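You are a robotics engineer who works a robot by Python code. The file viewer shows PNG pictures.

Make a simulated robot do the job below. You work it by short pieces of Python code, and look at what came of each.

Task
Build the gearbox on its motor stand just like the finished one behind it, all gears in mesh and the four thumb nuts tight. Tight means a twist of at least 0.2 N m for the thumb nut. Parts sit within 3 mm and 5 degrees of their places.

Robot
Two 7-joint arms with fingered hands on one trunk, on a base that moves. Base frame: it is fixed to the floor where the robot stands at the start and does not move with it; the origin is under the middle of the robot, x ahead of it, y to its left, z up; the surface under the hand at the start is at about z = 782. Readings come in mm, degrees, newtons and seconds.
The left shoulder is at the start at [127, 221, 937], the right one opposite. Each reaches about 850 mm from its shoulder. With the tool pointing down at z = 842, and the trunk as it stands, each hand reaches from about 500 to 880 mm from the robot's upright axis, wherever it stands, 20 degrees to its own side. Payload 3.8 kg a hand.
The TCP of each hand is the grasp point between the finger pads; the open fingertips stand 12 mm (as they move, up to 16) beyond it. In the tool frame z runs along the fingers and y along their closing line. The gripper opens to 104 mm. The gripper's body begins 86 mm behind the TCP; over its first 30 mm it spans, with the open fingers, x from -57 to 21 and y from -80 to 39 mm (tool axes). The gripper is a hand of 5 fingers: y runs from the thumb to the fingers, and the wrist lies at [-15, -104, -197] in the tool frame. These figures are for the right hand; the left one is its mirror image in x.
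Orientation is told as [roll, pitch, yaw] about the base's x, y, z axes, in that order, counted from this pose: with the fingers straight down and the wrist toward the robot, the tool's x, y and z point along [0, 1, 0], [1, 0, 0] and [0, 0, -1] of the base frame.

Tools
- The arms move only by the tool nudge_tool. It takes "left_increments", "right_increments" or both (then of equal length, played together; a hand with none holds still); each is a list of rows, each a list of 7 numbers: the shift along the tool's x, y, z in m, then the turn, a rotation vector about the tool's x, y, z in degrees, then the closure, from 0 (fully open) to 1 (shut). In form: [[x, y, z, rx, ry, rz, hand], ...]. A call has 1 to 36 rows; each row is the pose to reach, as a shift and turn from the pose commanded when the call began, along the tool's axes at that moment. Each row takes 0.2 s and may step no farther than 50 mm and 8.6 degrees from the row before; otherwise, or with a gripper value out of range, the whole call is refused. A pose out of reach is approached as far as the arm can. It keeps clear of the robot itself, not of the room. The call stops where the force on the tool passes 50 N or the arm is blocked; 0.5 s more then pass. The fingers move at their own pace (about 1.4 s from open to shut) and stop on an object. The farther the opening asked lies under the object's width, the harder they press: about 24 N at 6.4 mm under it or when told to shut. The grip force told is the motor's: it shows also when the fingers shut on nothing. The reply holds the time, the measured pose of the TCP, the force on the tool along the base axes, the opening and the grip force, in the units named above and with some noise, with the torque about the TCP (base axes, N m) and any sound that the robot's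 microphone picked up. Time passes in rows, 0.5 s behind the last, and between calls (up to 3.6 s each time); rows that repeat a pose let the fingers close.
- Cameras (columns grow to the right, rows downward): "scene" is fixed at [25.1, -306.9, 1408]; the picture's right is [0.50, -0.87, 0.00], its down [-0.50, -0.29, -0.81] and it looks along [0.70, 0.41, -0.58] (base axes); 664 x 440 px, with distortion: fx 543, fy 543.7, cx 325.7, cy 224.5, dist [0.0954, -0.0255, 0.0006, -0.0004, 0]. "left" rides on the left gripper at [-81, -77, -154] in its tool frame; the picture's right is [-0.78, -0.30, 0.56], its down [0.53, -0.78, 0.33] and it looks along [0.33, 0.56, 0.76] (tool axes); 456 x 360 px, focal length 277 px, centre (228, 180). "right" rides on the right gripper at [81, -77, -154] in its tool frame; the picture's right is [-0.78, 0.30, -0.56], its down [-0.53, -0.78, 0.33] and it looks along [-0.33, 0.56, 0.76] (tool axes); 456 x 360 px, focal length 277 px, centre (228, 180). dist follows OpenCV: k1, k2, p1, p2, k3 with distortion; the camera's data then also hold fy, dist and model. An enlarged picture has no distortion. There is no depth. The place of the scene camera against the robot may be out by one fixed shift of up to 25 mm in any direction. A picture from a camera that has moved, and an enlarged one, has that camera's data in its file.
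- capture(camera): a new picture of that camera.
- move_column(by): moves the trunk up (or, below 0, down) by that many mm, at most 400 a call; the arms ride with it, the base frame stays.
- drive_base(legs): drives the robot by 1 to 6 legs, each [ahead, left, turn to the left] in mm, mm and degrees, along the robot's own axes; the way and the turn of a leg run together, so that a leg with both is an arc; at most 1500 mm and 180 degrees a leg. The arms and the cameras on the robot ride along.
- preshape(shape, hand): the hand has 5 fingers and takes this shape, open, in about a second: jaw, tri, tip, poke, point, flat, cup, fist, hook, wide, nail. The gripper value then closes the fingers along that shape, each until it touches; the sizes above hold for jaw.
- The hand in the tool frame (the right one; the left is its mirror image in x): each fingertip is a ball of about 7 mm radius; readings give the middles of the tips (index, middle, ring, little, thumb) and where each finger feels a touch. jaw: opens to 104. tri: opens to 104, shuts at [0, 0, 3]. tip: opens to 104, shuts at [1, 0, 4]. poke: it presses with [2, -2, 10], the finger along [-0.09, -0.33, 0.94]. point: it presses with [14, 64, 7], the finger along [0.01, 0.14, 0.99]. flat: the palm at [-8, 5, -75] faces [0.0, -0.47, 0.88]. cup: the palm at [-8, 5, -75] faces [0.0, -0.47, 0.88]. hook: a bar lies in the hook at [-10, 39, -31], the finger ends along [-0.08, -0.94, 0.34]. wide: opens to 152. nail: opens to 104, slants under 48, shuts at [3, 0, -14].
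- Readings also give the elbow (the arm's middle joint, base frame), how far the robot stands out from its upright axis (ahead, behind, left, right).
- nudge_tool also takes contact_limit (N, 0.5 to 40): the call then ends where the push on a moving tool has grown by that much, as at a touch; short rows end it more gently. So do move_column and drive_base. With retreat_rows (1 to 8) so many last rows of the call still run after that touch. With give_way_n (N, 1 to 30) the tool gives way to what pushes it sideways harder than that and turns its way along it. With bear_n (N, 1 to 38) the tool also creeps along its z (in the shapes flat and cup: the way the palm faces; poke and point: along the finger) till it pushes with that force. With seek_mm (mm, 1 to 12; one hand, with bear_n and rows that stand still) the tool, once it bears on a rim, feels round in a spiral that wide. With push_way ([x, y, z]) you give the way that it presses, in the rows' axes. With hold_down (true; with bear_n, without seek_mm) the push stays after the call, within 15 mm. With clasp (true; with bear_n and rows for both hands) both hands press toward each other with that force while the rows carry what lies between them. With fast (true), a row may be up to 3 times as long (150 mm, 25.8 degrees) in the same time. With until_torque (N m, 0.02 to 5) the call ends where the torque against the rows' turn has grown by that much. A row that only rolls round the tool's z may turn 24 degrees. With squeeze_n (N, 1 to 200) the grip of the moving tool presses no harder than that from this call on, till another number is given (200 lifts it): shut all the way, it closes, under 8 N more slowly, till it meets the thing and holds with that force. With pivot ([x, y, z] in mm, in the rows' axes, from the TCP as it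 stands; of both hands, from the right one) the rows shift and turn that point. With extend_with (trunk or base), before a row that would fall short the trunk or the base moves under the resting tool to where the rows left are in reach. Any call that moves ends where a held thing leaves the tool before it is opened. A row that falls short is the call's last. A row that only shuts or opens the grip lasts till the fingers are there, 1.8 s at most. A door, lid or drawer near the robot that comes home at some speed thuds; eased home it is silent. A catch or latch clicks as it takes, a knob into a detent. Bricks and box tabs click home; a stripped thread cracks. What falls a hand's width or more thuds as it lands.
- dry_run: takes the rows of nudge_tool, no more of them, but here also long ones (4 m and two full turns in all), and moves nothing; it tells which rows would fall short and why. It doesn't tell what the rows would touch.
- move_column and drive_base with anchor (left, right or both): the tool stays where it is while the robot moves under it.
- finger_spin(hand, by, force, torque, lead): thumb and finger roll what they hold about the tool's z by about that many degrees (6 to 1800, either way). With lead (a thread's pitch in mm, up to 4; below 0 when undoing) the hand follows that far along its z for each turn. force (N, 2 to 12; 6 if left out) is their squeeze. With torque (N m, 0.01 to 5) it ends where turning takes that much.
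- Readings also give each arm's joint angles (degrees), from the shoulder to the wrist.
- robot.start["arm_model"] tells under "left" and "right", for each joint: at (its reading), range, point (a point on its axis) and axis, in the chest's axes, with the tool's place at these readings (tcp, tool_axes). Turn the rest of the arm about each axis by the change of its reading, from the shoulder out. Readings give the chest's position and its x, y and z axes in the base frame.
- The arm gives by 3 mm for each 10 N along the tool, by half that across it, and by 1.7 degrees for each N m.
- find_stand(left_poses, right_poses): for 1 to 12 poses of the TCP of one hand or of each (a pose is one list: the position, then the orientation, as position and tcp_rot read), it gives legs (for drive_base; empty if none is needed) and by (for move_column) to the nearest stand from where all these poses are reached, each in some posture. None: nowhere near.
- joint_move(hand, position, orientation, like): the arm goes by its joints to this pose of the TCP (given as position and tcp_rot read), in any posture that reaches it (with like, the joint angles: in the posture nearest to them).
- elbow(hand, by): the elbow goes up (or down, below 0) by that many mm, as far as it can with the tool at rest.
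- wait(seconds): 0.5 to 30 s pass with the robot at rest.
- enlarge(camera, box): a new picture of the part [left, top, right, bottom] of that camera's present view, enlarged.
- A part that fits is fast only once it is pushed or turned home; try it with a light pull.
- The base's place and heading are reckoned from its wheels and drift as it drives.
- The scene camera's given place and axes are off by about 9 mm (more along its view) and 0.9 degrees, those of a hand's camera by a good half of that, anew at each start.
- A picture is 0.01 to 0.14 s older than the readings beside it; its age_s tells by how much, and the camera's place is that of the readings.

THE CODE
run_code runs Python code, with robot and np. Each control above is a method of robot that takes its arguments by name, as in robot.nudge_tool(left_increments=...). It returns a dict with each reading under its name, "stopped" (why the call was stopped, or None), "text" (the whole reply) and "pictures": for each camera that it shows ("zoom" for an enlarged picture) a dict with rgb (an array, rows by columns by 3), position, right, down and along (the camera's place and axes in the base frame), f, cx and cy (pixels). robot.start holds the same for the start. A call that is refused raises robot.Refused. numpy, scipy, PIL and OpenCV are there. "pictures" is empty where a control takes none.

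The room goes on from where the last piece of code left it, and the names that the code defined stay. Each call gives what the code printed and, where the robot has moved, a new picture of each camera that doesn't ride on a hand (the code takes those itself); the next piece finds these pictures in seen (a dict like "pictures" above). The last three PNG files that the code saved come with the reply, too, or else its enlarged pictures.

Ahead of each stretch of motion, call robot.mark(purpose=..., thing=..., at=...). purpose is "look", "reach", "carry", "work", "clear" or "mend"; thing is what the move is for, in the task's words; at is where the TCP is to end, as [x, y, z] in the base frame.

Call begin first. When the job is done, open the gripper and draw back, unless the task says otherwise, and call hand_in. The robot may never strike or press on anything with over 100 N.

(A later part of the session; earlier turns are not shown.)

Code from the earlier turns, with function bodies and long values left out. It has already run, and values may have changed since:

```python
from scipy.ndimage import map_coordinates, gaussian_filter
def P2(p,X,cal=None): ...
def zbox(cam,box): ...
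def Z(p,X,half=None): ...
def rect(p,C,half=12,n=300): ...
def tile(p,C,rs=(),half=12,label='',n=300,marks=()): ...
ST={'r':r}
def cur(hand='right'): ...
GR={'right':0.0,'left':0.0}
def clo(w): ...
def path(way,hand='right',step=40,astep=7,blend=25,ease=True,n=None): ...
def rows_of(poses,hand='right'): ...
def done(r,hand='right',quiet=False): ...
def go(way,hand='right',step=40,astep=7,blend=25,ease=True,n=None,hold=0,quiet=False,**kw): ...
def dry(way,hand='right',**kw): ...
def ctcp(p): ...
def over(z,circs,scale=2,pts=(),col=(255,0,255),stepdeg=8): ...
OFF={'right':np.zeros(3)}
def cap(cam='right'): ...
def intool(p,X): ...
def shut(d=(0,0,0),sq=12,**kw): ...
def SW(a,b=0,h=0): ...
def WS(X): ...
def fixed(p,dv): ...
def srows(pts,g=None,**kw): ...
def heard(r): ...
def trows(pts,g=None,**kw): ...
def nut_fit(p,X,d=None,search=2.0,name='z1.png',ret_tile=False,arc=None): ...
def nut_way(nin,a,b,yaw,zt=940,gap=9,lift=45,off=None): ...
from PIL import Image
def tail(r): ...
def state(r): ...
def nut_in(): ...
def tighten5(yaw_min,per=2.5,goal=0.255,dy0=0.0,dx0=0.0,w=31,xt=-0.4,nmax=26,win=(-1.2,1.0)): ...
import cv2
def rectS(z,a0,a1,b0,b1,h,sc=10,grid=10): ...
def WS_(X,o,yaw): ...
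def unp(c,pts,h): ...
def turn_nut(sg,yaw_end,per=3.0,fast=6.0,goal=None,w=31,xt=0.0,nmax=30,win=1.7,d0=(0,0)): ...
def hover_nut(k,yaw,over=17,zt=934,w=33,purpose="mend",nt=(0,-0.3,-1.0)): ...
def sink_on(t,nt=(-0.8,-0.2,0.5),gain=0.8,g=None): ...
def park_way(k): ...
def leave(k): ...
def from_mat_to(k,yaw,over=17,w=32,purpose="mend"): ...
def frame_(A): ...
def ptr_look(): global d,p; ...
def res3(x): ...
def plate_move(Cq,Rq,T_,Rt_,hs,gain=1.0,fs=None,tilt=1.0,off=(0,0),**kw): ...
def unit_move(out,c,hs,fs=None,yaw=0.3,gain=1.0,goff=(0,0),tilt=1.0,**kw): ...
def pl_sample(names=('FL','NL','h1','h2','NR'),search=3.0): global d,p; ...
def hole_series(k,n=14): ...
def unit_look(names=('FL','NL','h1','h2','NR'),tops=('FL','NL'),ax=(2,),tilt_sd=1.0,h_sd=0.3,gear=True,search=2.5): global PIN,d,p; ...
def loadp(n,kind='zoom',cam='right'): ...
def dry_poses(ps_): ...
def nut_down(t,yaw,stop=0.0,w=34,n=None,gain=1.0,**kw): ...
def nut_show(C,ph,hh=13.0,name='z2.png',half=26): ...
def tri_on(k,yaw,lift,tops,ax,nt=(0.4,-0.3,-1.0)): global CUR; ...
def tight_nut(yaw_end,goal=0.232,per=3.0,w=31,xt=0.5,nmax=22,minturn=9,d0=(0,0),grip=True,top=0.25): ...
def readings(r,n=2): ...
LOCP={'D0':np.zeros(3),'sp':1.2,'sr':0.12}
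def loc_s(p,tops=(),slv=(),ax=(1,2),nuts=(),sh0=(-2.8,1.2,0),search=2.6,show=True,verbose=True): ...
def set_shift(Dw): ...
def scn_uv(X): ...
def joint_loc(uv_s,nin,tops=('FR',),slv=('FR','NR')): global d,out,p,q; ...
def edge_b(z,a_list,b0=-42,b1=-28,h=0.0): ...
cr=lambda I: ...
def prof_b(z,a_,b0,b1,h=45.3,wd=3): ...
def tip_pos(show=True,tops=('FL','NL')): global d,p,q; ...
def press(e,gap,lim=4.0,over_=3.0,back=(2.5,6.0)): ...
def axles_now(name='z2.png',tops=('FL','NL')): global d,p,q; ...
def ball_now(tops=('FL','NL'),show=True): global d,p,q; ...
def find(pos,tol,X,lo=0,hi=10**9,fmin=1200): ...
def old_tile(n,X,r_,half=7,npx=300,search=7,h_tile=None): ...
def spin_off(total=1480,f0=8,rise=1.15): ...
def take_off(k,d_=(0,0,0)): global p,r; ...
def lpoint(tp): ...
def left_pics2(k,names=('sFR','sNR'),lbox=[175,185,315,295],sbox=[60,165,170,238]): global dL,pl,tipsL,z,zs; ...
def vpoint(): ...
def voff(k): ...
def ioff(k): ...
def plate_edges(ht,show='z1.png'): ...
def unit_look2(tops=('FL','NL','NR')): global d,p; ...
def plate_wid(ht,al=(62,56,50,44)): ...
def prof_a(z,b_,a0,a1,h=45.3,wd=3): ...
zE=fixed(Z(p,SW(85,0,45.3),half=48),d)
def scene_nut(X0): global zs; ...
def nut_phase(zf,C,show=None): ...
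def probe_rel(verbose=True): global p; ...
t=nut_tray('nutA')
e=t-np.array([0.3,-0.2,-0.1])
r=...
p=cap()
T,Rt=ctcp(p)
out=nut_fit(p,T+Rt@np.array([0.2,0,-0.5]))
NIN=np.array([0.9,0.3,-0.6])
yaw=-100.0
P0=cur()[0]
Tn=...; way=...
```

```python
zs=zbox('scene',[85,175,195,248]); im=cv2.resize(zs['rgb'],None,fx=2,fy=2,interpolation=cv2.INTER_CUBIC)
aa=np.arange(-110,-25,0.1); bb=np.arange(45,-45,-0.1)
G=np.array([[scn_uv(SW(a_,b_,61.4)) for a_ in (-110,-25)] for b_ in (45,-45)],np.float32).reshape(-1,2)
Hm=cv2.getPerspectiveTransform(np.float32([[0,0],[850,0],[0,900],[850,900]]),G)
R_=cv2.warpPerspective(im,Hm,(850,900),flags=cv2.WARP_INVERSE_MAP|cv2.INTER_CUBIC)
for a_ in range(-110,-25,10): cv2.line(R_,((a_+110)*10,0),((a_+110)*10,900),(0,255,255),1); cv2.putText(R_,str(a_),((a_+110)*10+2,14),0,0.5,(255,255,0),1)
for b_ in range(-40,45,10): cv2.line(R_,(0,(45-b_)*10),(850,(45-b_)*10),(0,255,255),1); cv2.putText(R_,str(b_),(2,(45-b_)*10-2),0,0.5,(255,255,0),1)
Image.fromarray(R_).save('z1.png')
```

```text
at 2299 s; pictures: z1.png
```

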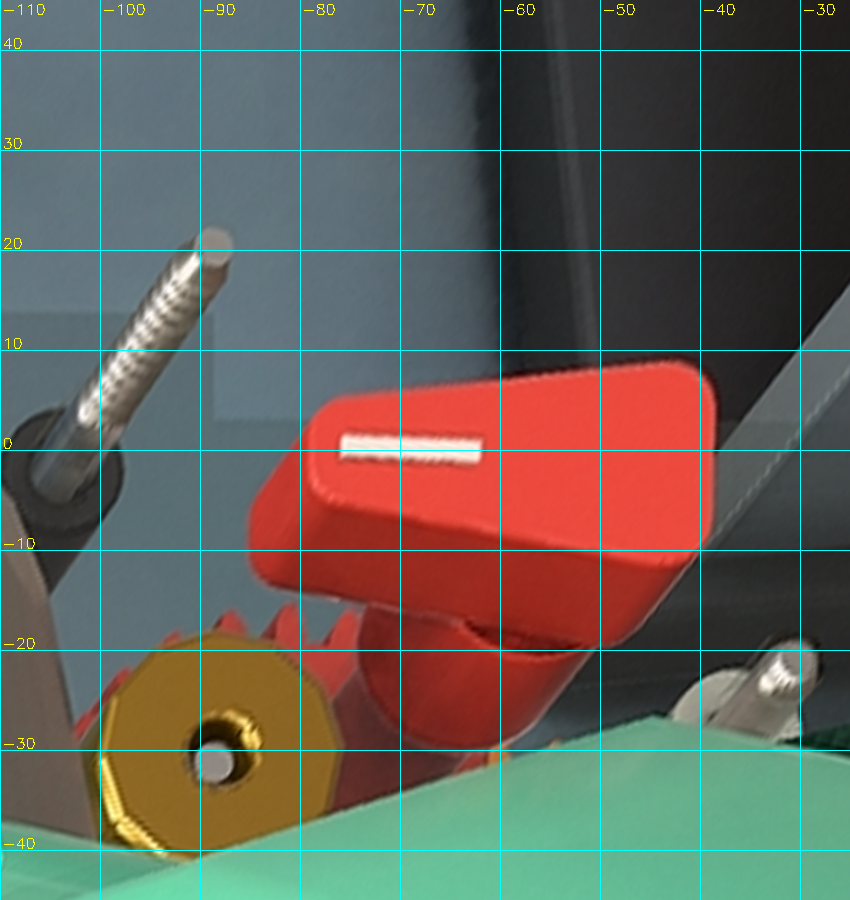

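```python
yaw=-100.0; Tn,_=nut_way(NIN,-85,26,yaw,zt=944,gap=15,lift=60); P0=cur()[0]
way=[(P0+[0,0,55],None),((700,235,940),-38),((590,300,948),-62),([Tn[0],Tn[1],946],yaw),(Tn,yaw)]
robot.mark(purpose='carry',thing='thumb nut',at=(Tn-[0,0,24]).tolist())
r=go(way,blend=20); heard(r); state(r); print('off aim',cur()[0]-Tn)
p=cap(); Image.fromarray(cv2.resize(p['rgb'],None,fx=2,fy=2,interpolation=cv2.INTER_CUBIC)).save('z3.png')
zs=zbox('scene',[85,175,195,248]); Image.fromarray(cv2.resize(zs['rgb'],None,fx=2,fy=2,interpolation=cv2.INTER_CUBIC)).save('z2.png')
```

```text
t 2303.6 P [535.3, 328.2, 928.4] rot [0.0, -0.2, -99.8] F [0.4, 0.5, -0.4] M [-0.01, -0.01, 0.01] w 21.1 g 5.0 stop None ["right joints allow a turn about the tool's z of: [10.0, -330.0]"] {'right_touch': [[0.8, 13.4, 3.9], None, None, None, [0.1, -10.8, 2.6]], "right joints allow a turn about the tool's z of": [10.0, -330.0]}
[]
   yaw -99.8 Mz 0.01 F_tool [ 0.31 -0.56  0.4 ] g 5.0 tips [[1.1, 18.1, 4.2], [-8.5, -2.7, -56.7], [0.9, -17.9, 3.1]] touch [[0.8, 13.4, 3.9], None, None, None, [0.1, -10.8, 2.6]]
off aim [ 0.25  1.26 -1.29]
at 2304 s; pictures: scene, z3.png, z2.png
```

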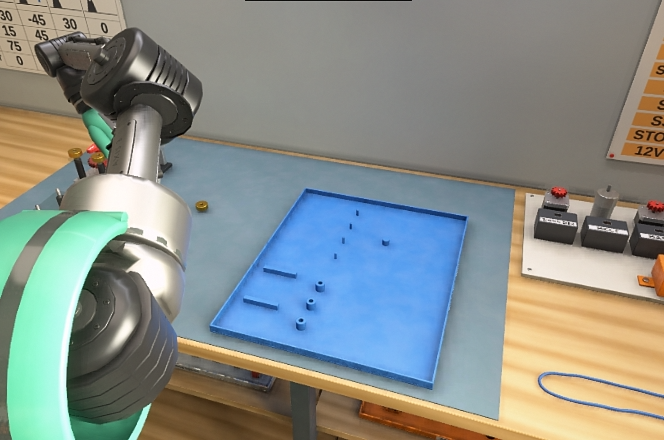

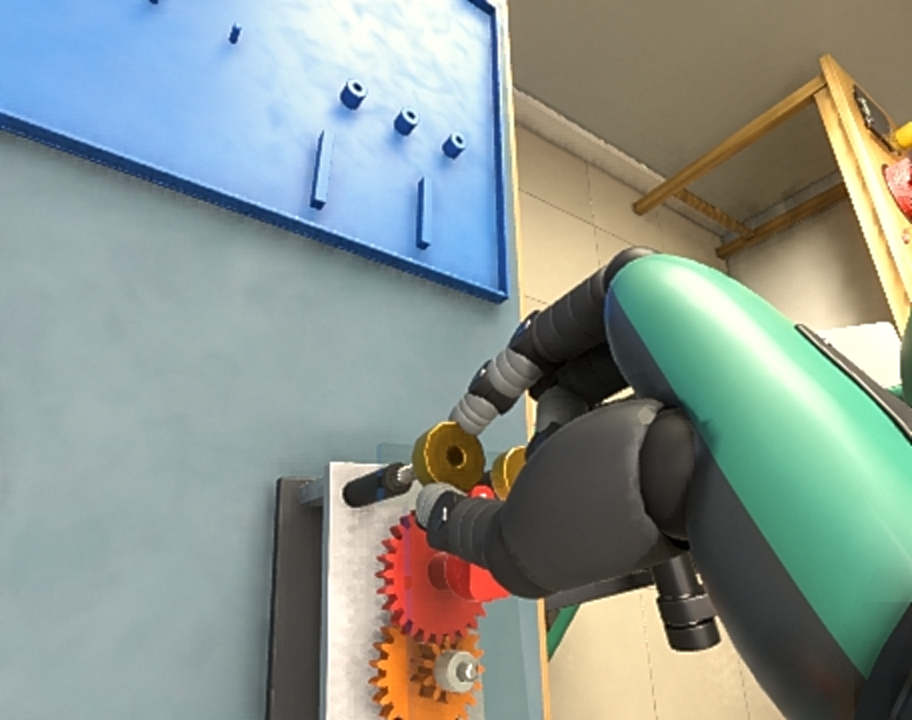

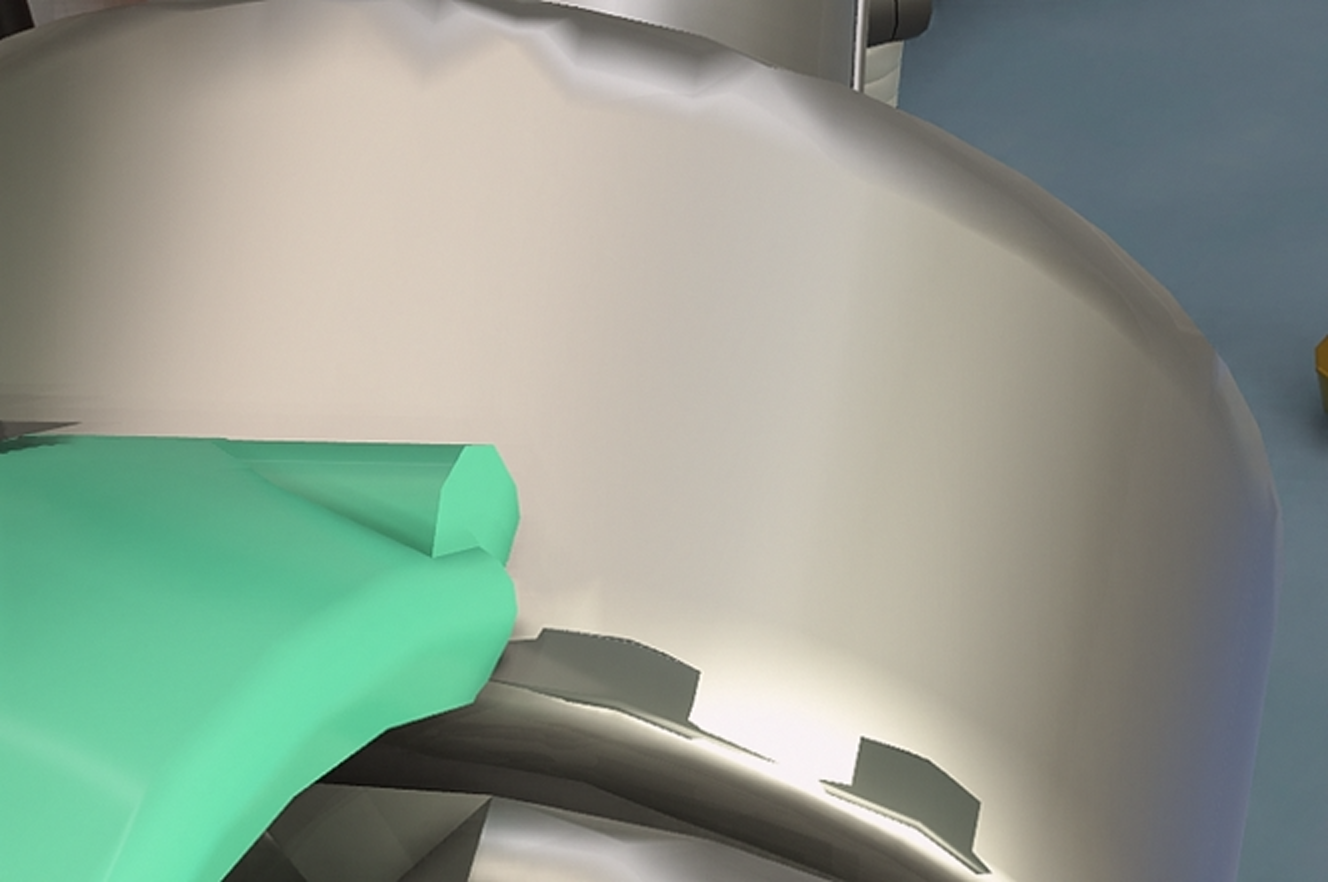

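```python
for b_ in (0,15,28):
    g=np.diff(prof_a(zE,b_,96,106,h=0.0)); i=abs(g).argmax(); print('end edge',b_,96+(i+0.5)/10,g[i])
for a_ in (70,76,96):
    g=np.diff(prof_b(zE,a_,33,43,h=0.0,wd=2)); i=abs(g).argmax(); print('far edge',a_,33+(i+0.5)/10,g[i])
pl=cap('left'); Image.fromarray(cv2.resize(pl['rgb'],None,fx=2,fy=2,interpolation=cv2.INTER_CUBIC)).save('z2.png'); print(P2(pl,SW(-85,26,70)))
T,Rt=ctcp(p); out=nut_fit(p,T+Rt@NIN); NIN=intool(p,out[0]); print('in tool',NIN,out[1:4],'nut',WS(out[0]))
zz=Z(p,SW(-80,26,40),half=52)
im=over(zz,[(SW(-85,26,40.3),6.55),(SW(-85,26,0),6.55),(SW(-85,26,57.35),2.0),(SW(-85,-26,58.3),12.4),(SW(-85,26,45.3),3.0)],stepdeg=10)
for A_,B_ in (((-100,38,0),(-40,38,0)),((-100,38,0),(-100,0,0))):
    for f in np.linspace(0,1,30): uv=P2(zz,SW(*(np.array(A_)*(1-f)+np.array(B_)*f)))*2; cv2.circle(im,(int(uv[0]),int(uv[1])),1,(255,0,0),-1)
Image.fromarray(im).save('z3.png')
```

```text
end edge 0 100.15 -31.463290594229193
end edge 15 105.35 -27.401330134040734
end edge 28 100.15 -28.87084421203633
far edge 70 36.55 -34.86012088836188
far edge 76 36.55 -34.3657921054774
far edge 96 36.55 -32.49565621870832
[ 702.25 -150.97]
in tool [ 0.9   1.31 -0.6 ] (np.float64(28.0), np.float32(6.4438205), 11.8) nut [-88.42  27.76  84.06]
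at 2304 s; pictures: z2.png, z1.png, z3.png
```

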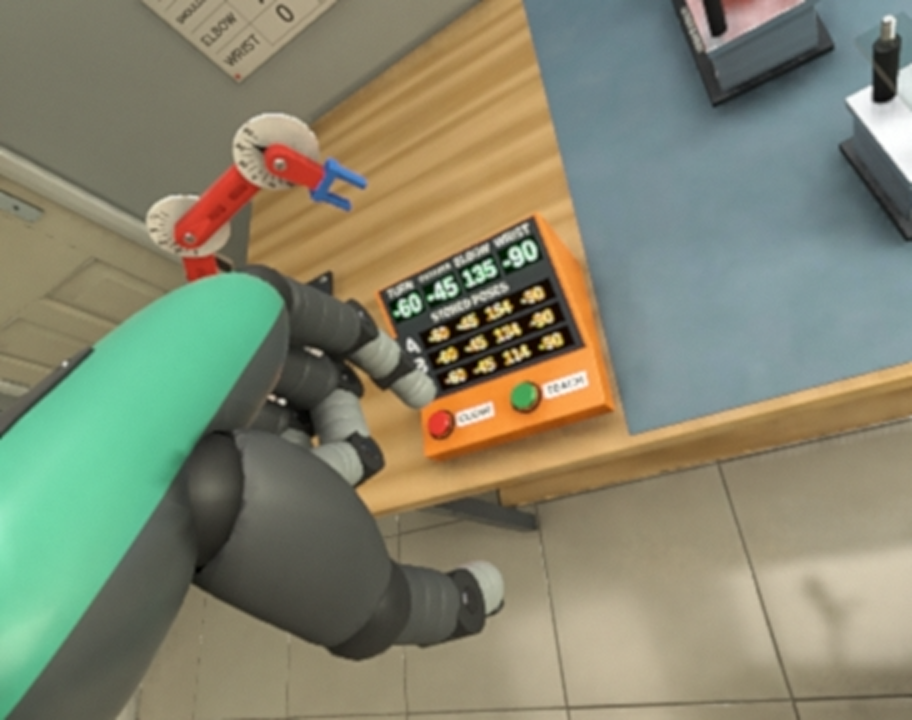

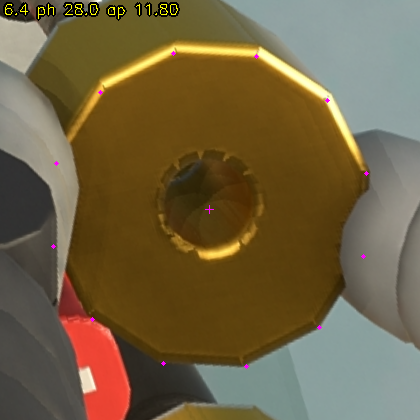

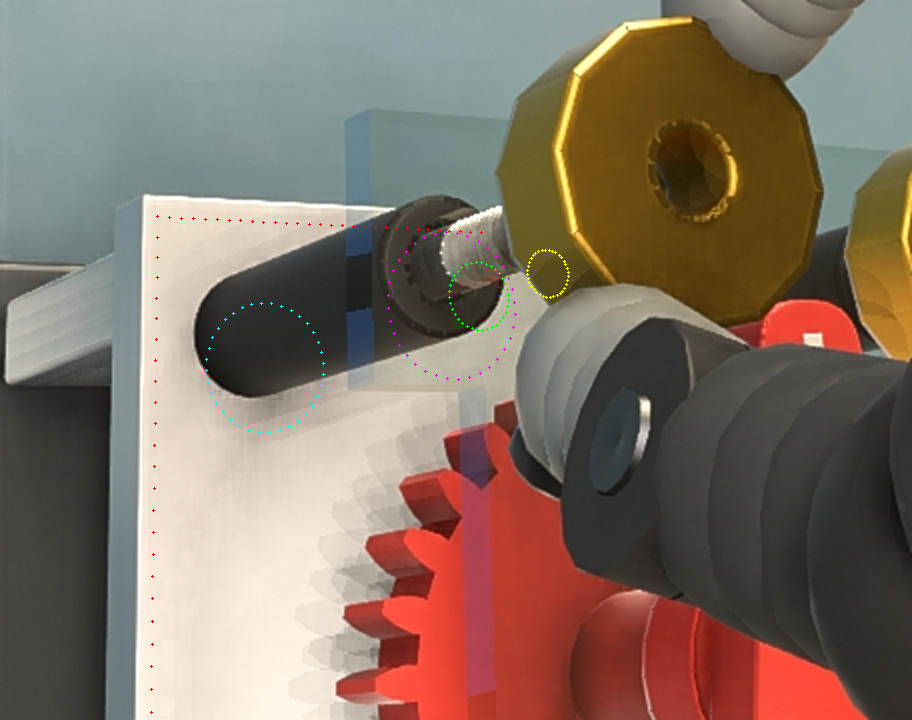

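```python
LOCP['sp']=3.0
set_shift(SW(3.3,-0.8,0)-SW(0,0,0))
d=loc_s(p,tops=(),slv=('FR',),ax=(2,),sh0=(0,0,0),search=3); q=fixed(p,d); T,Rt=ctcp(q); print('TCP',WS(T),'nut',WS(T+Rt@NIN),'OFF',OFF['right'])
z1_=fixed(Z(p,SW(-85,26,45),half=16),d)
im=over(z1_,[(SW(-85,26,40.3),6.55),(SW(-85,26,45.3),3.0),(SW(-85,26,49),3.0),(SW(-85,26,53),3.0)],stepdeg=10); Image.fromarray(im).save('z1.png')
zz=fixed(Z(p,SW(-80,12,45),half=56),d)
im=over(zz,[(SW(-85,26,40.3),6.55),(SW(-85,26,-2),6.55),(SW(-85,-26,58.3),12.3),(SW(-85,-26,48.3),12.3),(T+Rt@NIN,3.6)],stepdeg=10)
for A_,B_ in (((-100,37.75,-2),(-40,37.75,-2)),((-100,37.75,-2),(-100,0,-2))):
    for f in np.linspace(0,1,30): uv=P2(zz,SW(*(np.array(A_)*(1-f)+np.array(B_)*f)))*2; cv2.circle(im,(int(uv[0]),int(uv[1])),1,(255,0,0),-1)
Image.fromarray(im).save('z3.png')
```

```text
locate [ 0.   -0.01 -0.04  1.41  3.15 -1.66] {'slvFR': 0.21, 'ax2': 0.13}
TCP [-83.21  26.8   84.44] nut [-84.78  27.06  85.04] OFF [-2.06 -2.53 -1.68]
at 2304 s; pictures: loc.png, z1.png, z3.png
```

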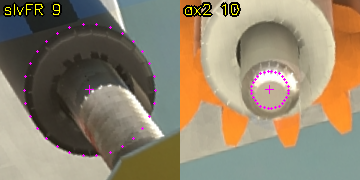

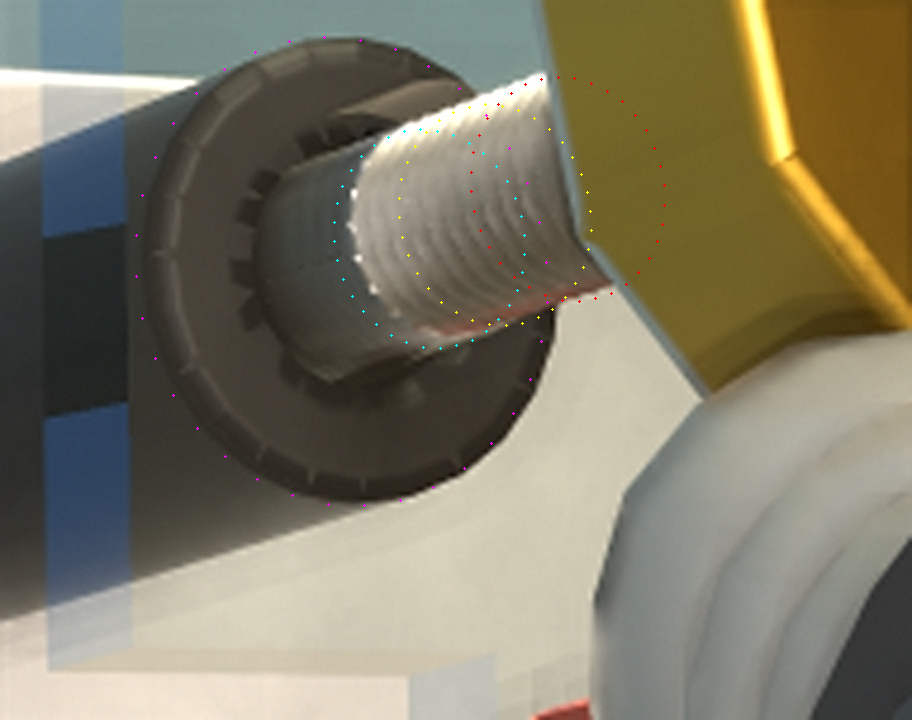

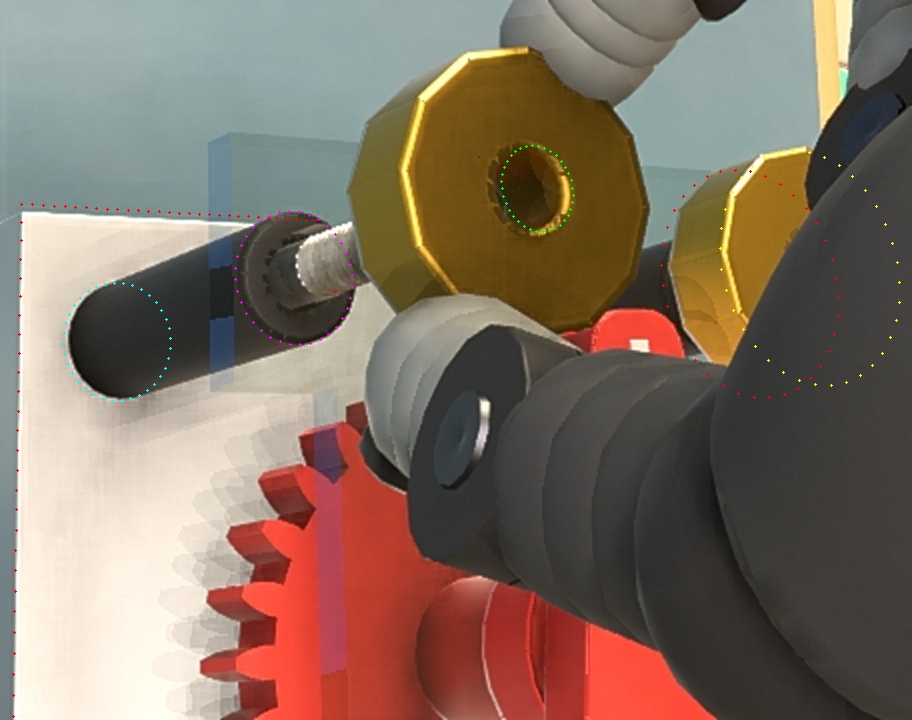

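```python
def nut_centre(zf,C,ph=None,show='z1.png'):
    """middle of the nut's top from the bore's bevel (outer rim r 4.05)"""
    n=480; H=6.0; im=gaussian_filter(rect(zf,C,H,n).astype(float),(2,2,0)); s_=n/(2*H); best=(-1,)
    an=np.radians(np.arange(0,360,5))
    def S(x,y): return np.stack([map_coordinates(im[...,k],[(n-1)/2-x*s_,(n-1)/2-y*s_],order=1,mode='nearest') for k in range(3)],-1)
    for r_ in np.arange(3.7,4.3,0.1):
        for dx in np.arange(-1.5,1.51,0.06):
            for dy in np.arange(-1.5,1.51,0.06):
                a_=S(dx+(r_+0.2)*np.cos(an),dy+(r_+0.2)*np.sin(an)); b_=S(dx+(r_-0.2)*np.cos(an),dy+(r_-0.2)*np.sin(an))
                sc=np.sqrt(np.linalg.norm(a_-b_,axis=1)).mean()-0.6*np.sqrt(np.linalg.norm(a_-np.median(a_,0),axis=1)).mean()
                if sc>best[0]: best=(sc,dx,dy,r_)
    Cn=C+[best[1],best[2],0]; Image.fromarray(tile(zf,Cn,[best[3],12.3],half=15,n=480,label='%.1f r%.1f'%(best[0],best[3]))).save(show); return Cn
zn=fixed(Z(p,T+Rt@NIN),d); Cn=nut_centre(zn,T+Rt@NIN); NIN=intool(q,Cn); print('nut',WS(Cn),NIN)
```

```text
nut [-84.73  27.95  85.04] [ 1.68  0.88 -0.6 ]
at 2304 s; pictures: z1.png
```

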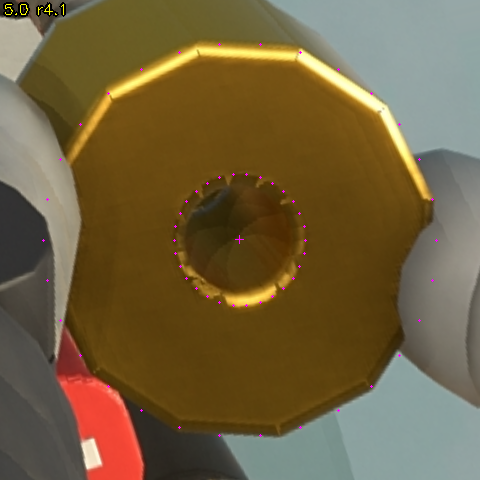

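```python
def nut_tilt(zf,Cn,ph,show='z2.png',depth=10.0):
    im=cv2.resize(zf['rgb'],None,fx=2,fy=2,interpolation=cv2.INTER_CUBIC)
    for dz,col in ((0,(255,0,255)),(depth,(0,255,255))):
        for an in np.radians(ph+15+30*np.arange(12)):
            uv=P2(zf,Cn+[12.6*np.cos(an),12.6*np.sin(an),-dz])*2+0.5; cv2.circle(im,(int(round(uv[0])),int(round(uv[1]))),2,col,-1)
    Image.fromarray(im).save(show)
zn=fixed(Z(p,Cn-[0,0,4],half=19),d); ph,_=nut_phase(zn,Cn); nut_tilt(zn,Cn,ph); print(ph)
```

```text
27.03278143095587
at 2304 s; pictures: z2.png
```

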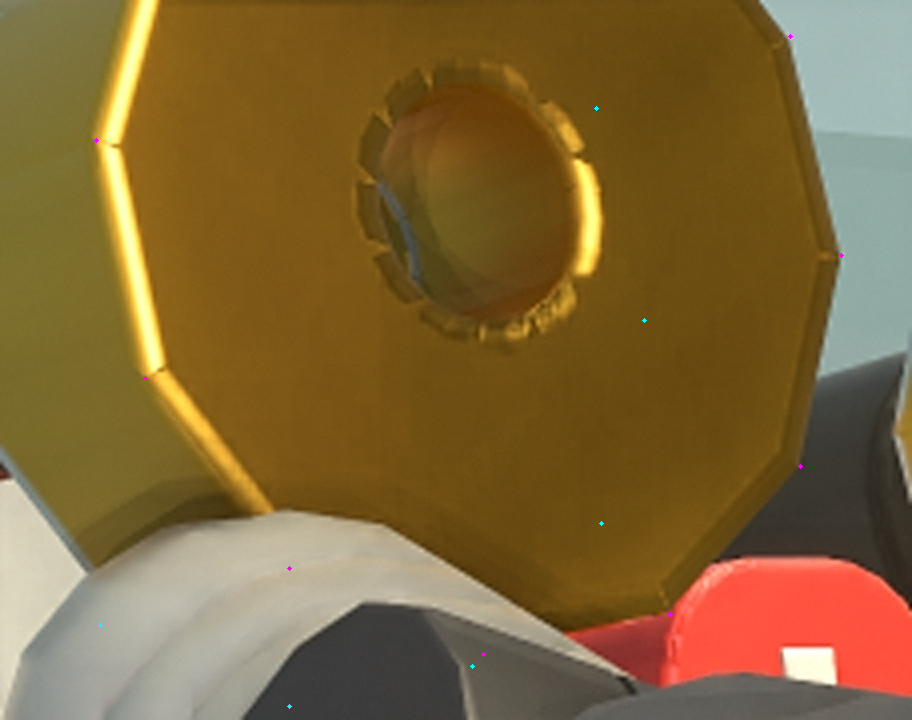

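```python
zn=fixed(Z(p,Cn-[0,0,5],half=32),d); nut_tilt(zn,Cn,ph)
```

```text
at 2304 s; pictures: z2.png
```

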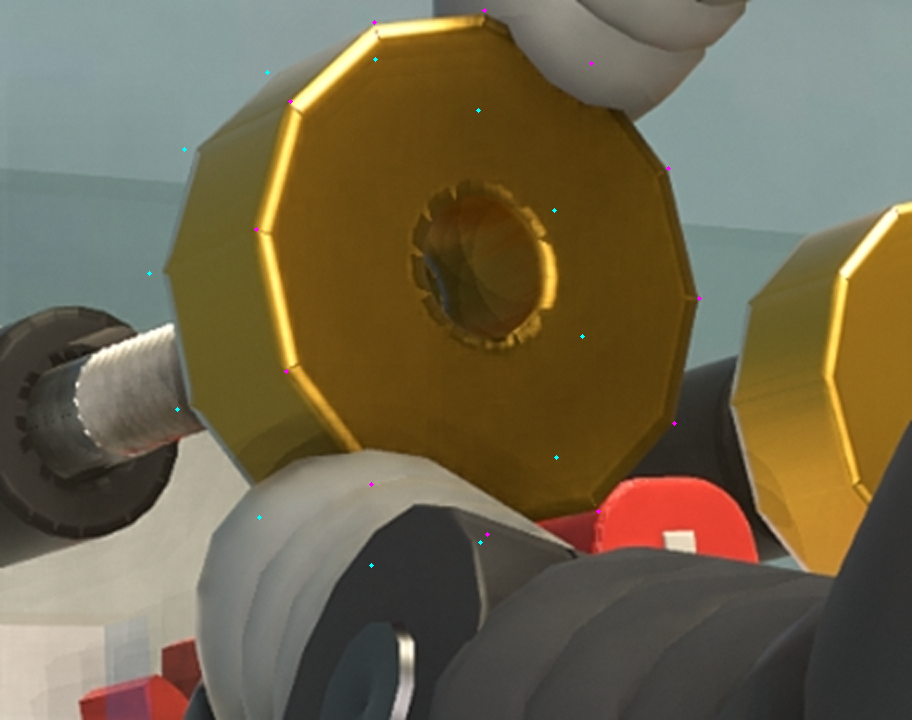

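```python
e=np.array([-0.25,-1.5,73.6-85.0])
r=srows([(e[0]*0.8*f,e[1]*0.8*f,e[2]*g_) for f,g_ in ((0.4,0.2),(0.8,0.55),(1,0.85),(1,1))],contact_limit=2); heard(r)
def look_fr():
    global p,d,q,Cn,NIN
    p=cap(); d=loc_s(p,tops=(),slv=('FR',),ax=(2,),sh0=(0,0,0),search=3); q=fixed(p,d); T,Rt=ctcp(q)
    zn=fixed(Z(p,T+Rt@NIN),d); Cn=nut_centre(zn,T+Rt@NIN); NIN=intool(q,Cn); print('TCP',WS(T),'nut',WS(Cn),'in tool',NIN,'OFF',OFF['right'])
    zz=fixed(Z(p,SW(-80,15,45),half=50),d)
    im=over(zz,[(SW(-85,26,40.3),6.55),(SW(-85,26,-2),6.55),(SW(-85,-26,58.3),12.3),(SW(-85,-26,49),12.3),(Cn,3.6),(SW(-85,26,45.3),3.0)],stepdeg=10)
    for A_,B_ in (((-100,37.75,-2),(-40,37.75,-2)),((-100,37.75,-2),(-100,0,-2))):
        for f in np.linspace(0,1,30): uv=P2(zz,SW(*(np.array(A_)*(1-f)+np.array(B_)*f)))*2; cv2.circle(im,(int(uv[0]),int(uv[1])),1,(255,0,0),-1)
    Image.fromarray(im).save('z3.png')
look_fr()
```

```text
t 2304.9 P [534.4, 325.9, 916.5] rot [0.0, -0.2, -99.8] F [0.3, 0.1, 0.0] M [0.03, 0.02, 0.0] w 21.1 g 4.8 stop None ["right joints allow a turn about the tool's z of: [10.0, -330.0]"] {'right_touch': [[1.1, 13.1, 3.5], None, None, None, [0.1, -11.0, 3.3]], "right joints allow a turn about the tool's z of": [10.0, -330.0]}
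[]
locate [ 0.01  0.   -0.01  1.5   1.1  -1.53] {'slvFR': 0.06, 'ax2': 0.04}
TCP [-83.76  24.46  72.68] nut [-85.28  25.6   73.28] in tool [ 1.68  0.88 -0.6 ] OFF [-0.86 -3.65 -1.82]
at 2305 s; pictures: scene, loc.png, z1.png, z3.png
```

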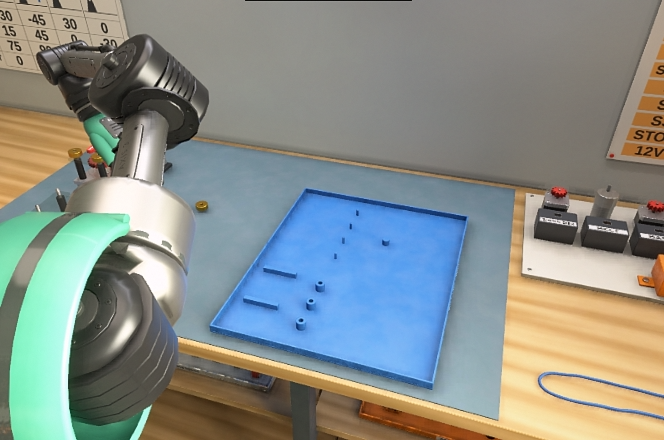

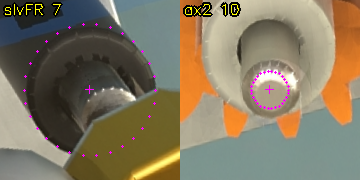

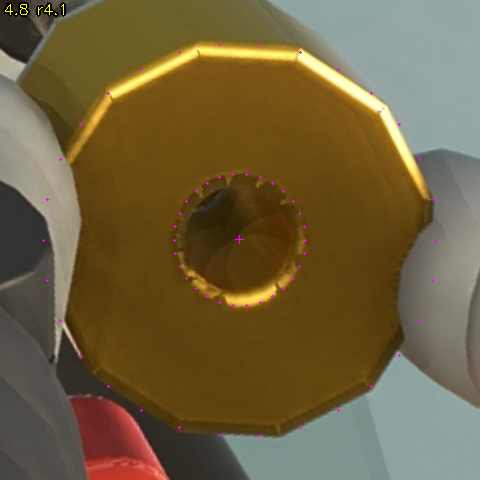

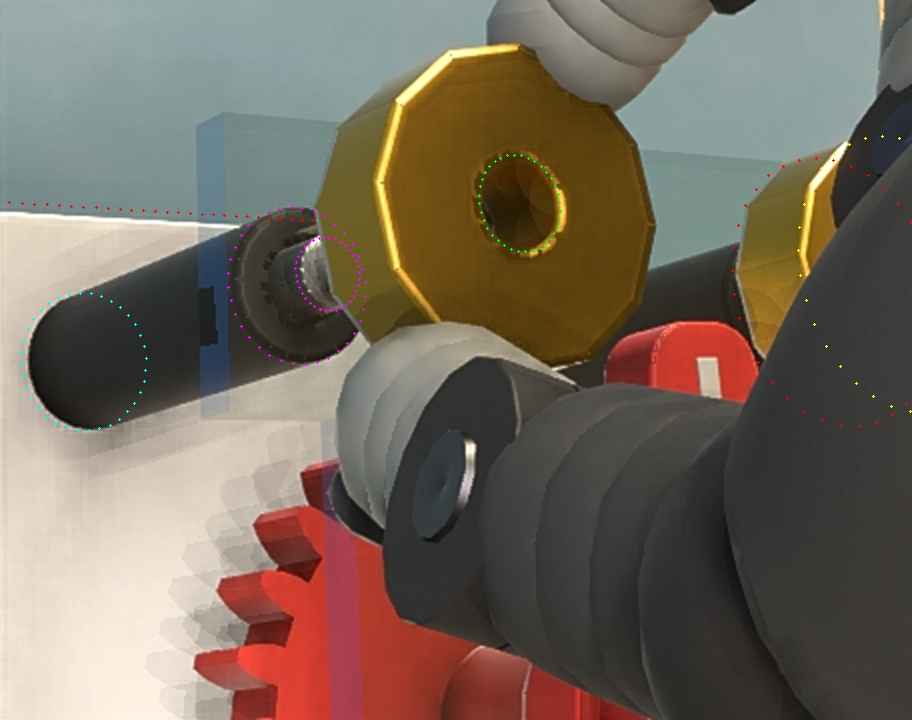

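```python
zs_=[-0.9,-1.8,-2.6,-3.3,-4.0,-4.8,-5.7,-6.7,-7.8,-8.8,-9.6,-10.3,-11.0,-11.6,-12.2]
r=srows([(0.22*min(1,(i+1)/2),0.55*min(1,(i+1)/2),z_) for i,z_ in enumerate(zs_)],contact_limit=2.2); heard(r); state(r)
look_fr()
```

```text
t 2308.5 P [533.9, 327.2, 906.1] rot [0.0, -0.2, -99.8] F [-0.4, -0.3, 0.9] M [-0.01, -0.02, -0.01] w 20.8 g 5.1 stop stopped in row 15 (right hand): the force on the tool changed by as much as was asked; the commanded pose now lies on the row's line, as far along as the tool got ["right joints allow a turn about the tool's z of: [0.0, -330.0]", "stopped in row 15 (right hand): the force on the tool changed by as much as was asked; the commanded pose now lies on the row's line, as far along as the tool got"] {'right_touch': [[1.1, 13.6, 3.9], None, None, None, [-0.8, -10.2, 3.1]], "right joints allow a turn about the tool's z of": [0.0, -330.0]}
['stopped in row 15 (right hand): the force on the tool changed by as much as was asked; the']
   yaw -99.8 Mz -0.01 F_tool [-0.34  0.37 -0.9 ] g 5.1 tips [[-0.3, 18.5, 3.7], [-8.5, -2.7, -56.7], [-0.5, -14.8, 2.9]] touch [[1.1, 13.6, 3.9], None, None, None, [-0.8, -10.2, 3.1]]
locate [ 0.01  0.01 -0.    3.62  1.88 -0.31] {'slvFR': 0.03}
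TCP [-84.32  22.72  62.69] nut [-86.27  22.98  63.29] in tool [ 1.08  1.65 -0.6 ] OFF [ 0.16 -1.33 -2.23]
at 2308 s; pictures: scene, loc.png, z1.png, z3.png
```

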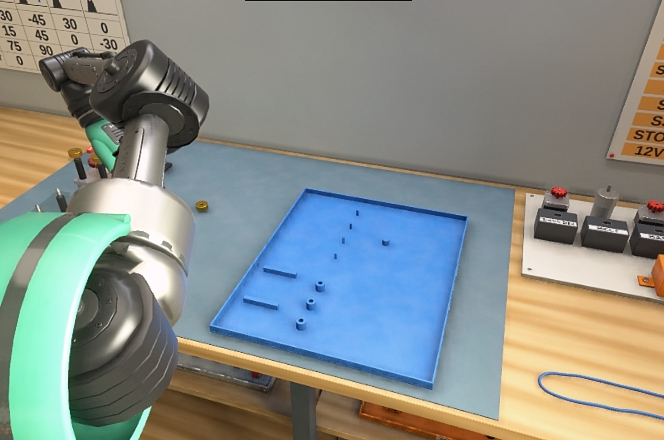

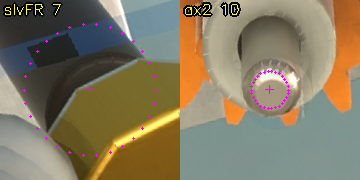

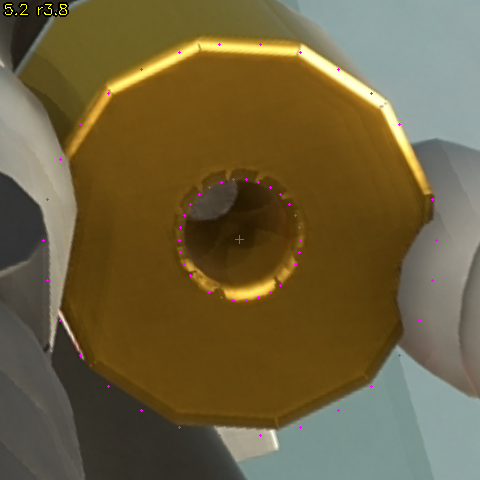

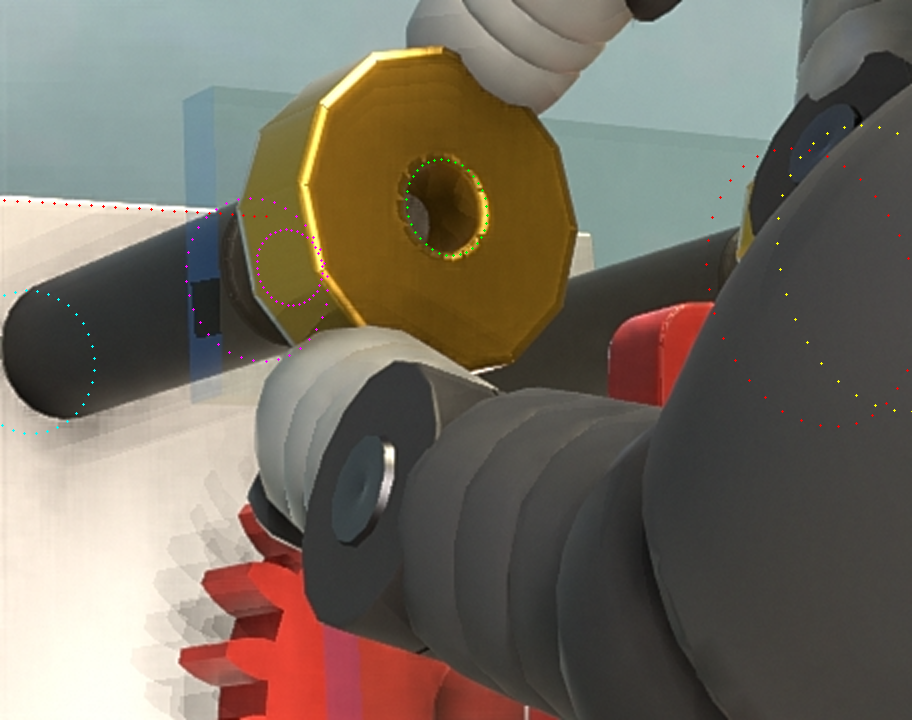

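```python
robot.mark(purpose='work',thing='thumb nut',at=cur()[0].tolist())
r=robot.finger_spin(hand='right',by=200,force=6,lead=0.1); done(r); heard(r); tail(r); state(r); GR['right']=clo(r['right_gripper_width'])
def look_spin(k,ztool,box=[165,200,275,320]):
    global p,Cn
    p=cap(); T,Rt=ctcp(p); X=T+Rt@np.array([0.8,0.8,ztool]); zn=Z(p,X); o_=nut_fit(p,X); Cn=nut_centre(zn,o_[0]); print('nut in tool',intool(p,Cn),'ph',nut_phase(zn,Cn))
    zz=zbox('right',box); Image.fromarray(cv2.resize(zz['rgb'],None,fx=2,fy=2,interpolation=cv2.INTER_CUBIC)).save('z3.png')
look_spin('FR',-0.8)
```

```text
t 2319.3 P [535.1, 328.6, 906.2] rot [0.0, -0.2, -99.8] F [-0.4, 0.1, 1.3] M [0.01, 0.0, -0.01] w 29.8 g 0.0 stop None ['fingers rolled: 198.0', 'strokes: 5'] {}
[]
['fingers rolled: 198.0', 'strokes: 5']
   yaw -99.8 Mz -0.01 F_tool [-0.41 -0.03 -1.3 ] g 0.0 tips [[4.5, 22.1, 4.5], [-9.8, -3.3, -48.6], [-4.8, -19.9, 3.7]] touch None
nut in tool [ 1.72  1.71 -0.8 ] ph (22.93733810068837, 0.8479187871604391)
at 2319 s; pictures: scene, z1.png, z3.png
```

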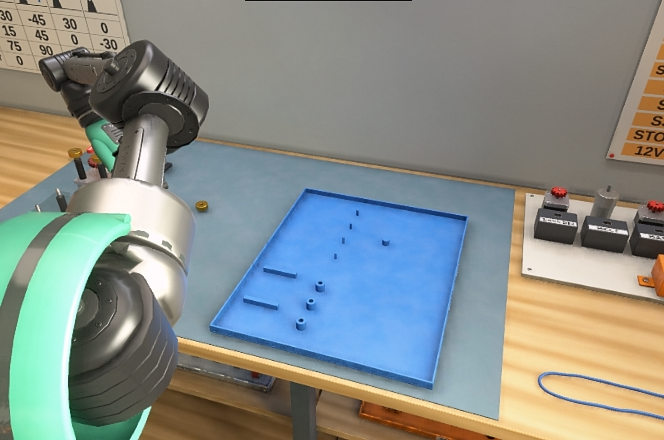

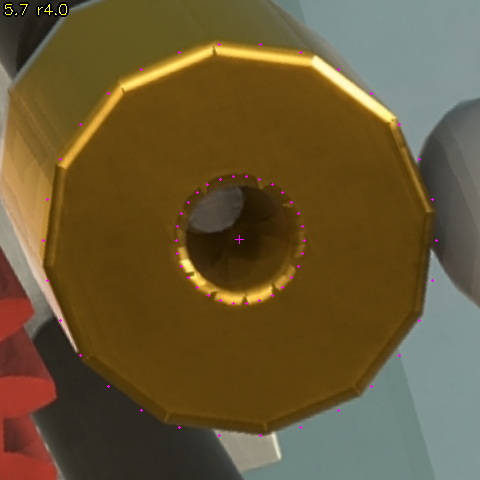

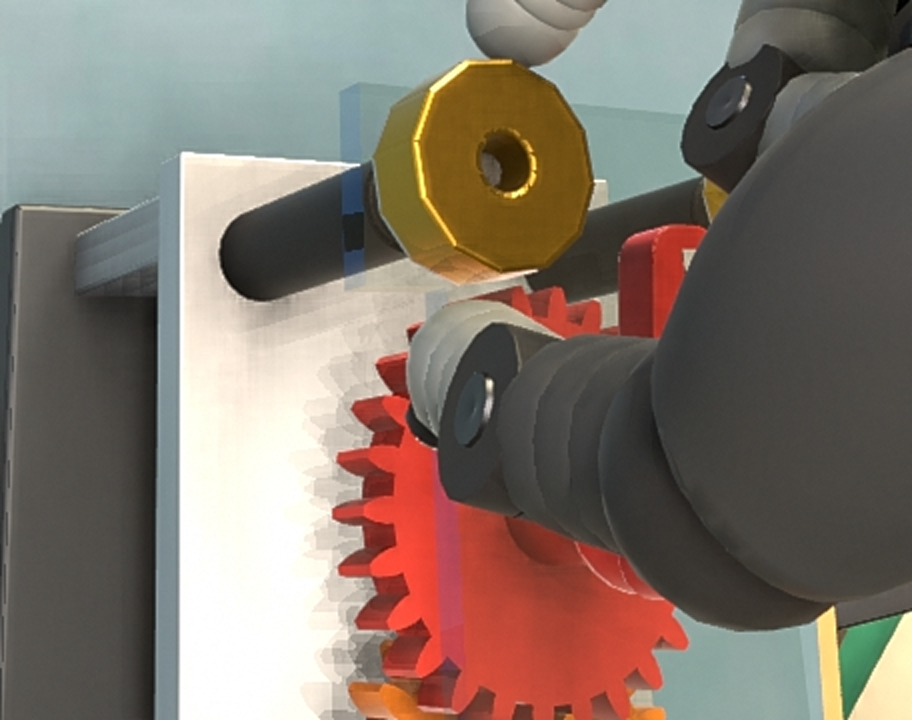

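```python
r=trows([(0.3,0.8,0.5),(0.5,1.5,1.0)]); look_spin('FR',-0.6)
r=robot.finger_spin(hand='right',by=1100,force=6,lead=0.35); done(r); heard(r); tail(r); state(r); GR['right']=clo(r['right_gripper_width'])
look_spin('FR',1.2)
```

```text
t 2320.1 P [533.8, 326.7, 905.6] rot [0.0, -0.1, -99.8] F [-0.4, -0.3, 0.4] M [-0.03, -0.02, 0.0] w 30.0 g 0.1 stop None ["right joints allow a turn about the tool's z of: [0.0, -330.0]"] {"right joints allow a turn about the tool's z of": [0.0, -330.0]}
nut in tool [ 0.88  1.41 -0.6 ] ph (23.003373311868568, 0.8407074446403877)
t 2366.1 P [535.5, 326.6, 903.7] rot [0.0, -0.2, -99.8] F [-0.8, 0.4, 0.4] M [-0.03, -0.01, -0.01] w 28.0 g 0.0 stop it turns too hard, or the strokes slip, at about 0.17 N m ['fingers rolled: 962.0', 'strokes: 22', 'stopped: it turns too hard, or the strokes slip, at about 0.17 N m'] {'right_mean force': [-0.03, -0.77, 0.07]}
['right_mean force: [-0.03, -0.77, 0.07]', 'stopped: it turns too hard, or the strokes slip, at about 0.17 N m']
['fingers rolled: 962.0', 'strokes: 22', 'stopped: it turns too hard, or the strokes slip, at about 0.17 N m']
   yaw -99.8 Mz -0.01 F_tool [-0.86 -0.26 -0.4 ] g 0.0 tips [[-0.2, 21.0, 4.5], [-8.0, -2.9, -48.4], [0.5, -20.6, 3.8]] touch None
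nut in tool [0.8  0.84 1.2 ] ph (22.961491928016112, 0.8413711041759047)
at 2366 s; pictures: scene, z1.png, z3.png
```

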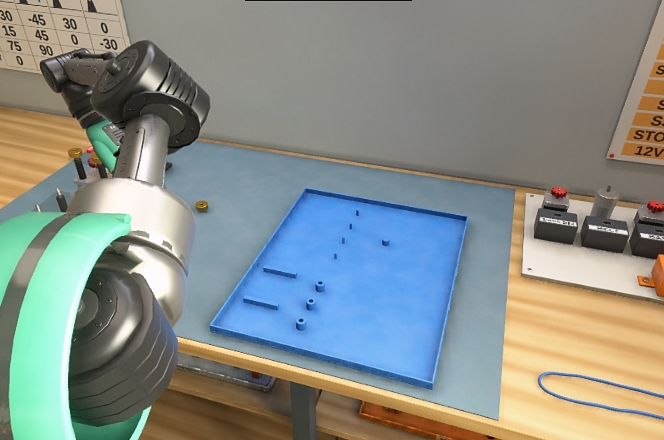

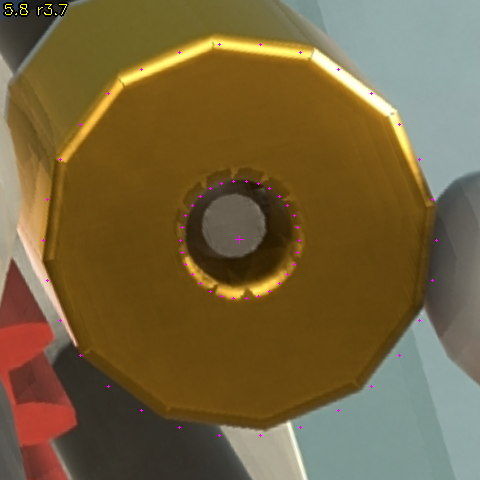

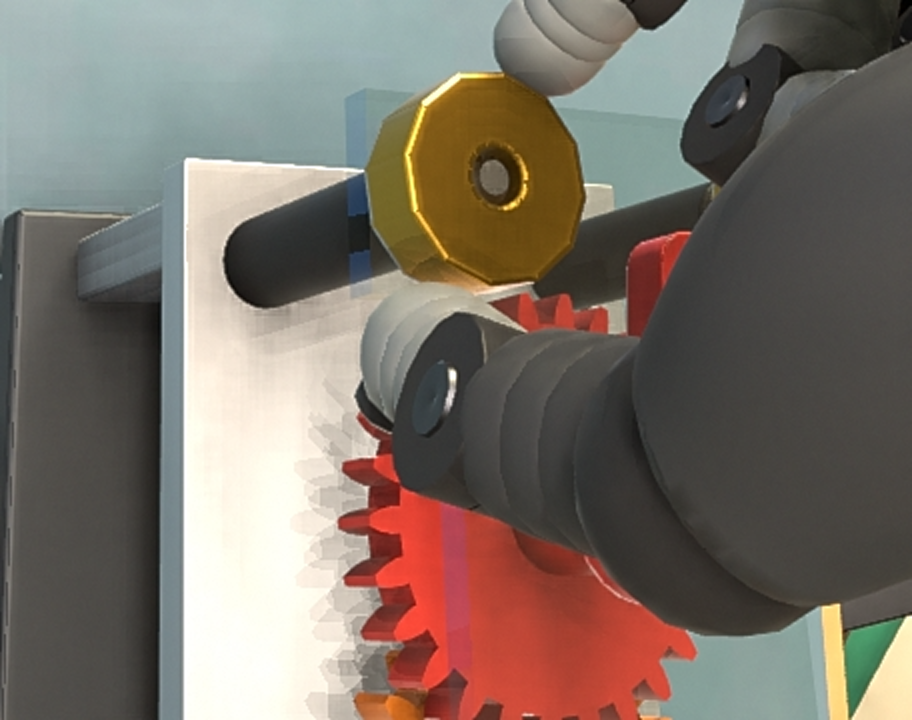

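```python
r=robot.finger_spin(hand='right',by=80,force=12,lead=0.1); done(r); heard(r); tail(r); state(r); GR['right']=clo(r['right_gripper_width'])
look_spin('FR',1.2)
r=done(robot.wait(seconds=0.5),quiet=True); look_spin('FR',1.2)
```

```text
t 2373.1 P [535.4, 326.7, 903.7] rot [0.0, -0.2, -99.8] F [-0.3, 0.5, 0.4] M [0.0, -0.02, 0.04] w 34.7 g 0.0 stop it turns too hard, or the strokes slip, at about 0.12 N m ['fingers rolled: 63.0', 'strokes: 2', 'stopped: it turns too hard, or the strokes slip, at about 0.12 N m'] {'right_mean force': [-0.34, -0.13, 0.08]}
['right_mean force: [-0.34, -0.13, 0.08]', 'stopped: it turns too hard, or the strokes slip, at about 0.12 N m']
['fingers rolled: 63.0', 'strokes: 2', 'stopped: it turns too hard, or the strokes slip, at about 0.12 N m']
   yaw -99.8 Mz 0.04 F_tool [-0.38 -0.44 -0.4 ] g 0.0 tips [[2.0, 23.9, 3.4], [-8.5, -3.1, -44.5], [-2.7, -23.2, 2.1]] touch None
nut in tool [0.91 0.85 1.2 ] ph (22.337268891630675, 0.8598352301378747)
nut in tool [0.83 0.8  1.2 ] ph (22.523002096317235, 0.8455501551710416)
at 2374 s; pictures: scene, z1.png, z3.png
```

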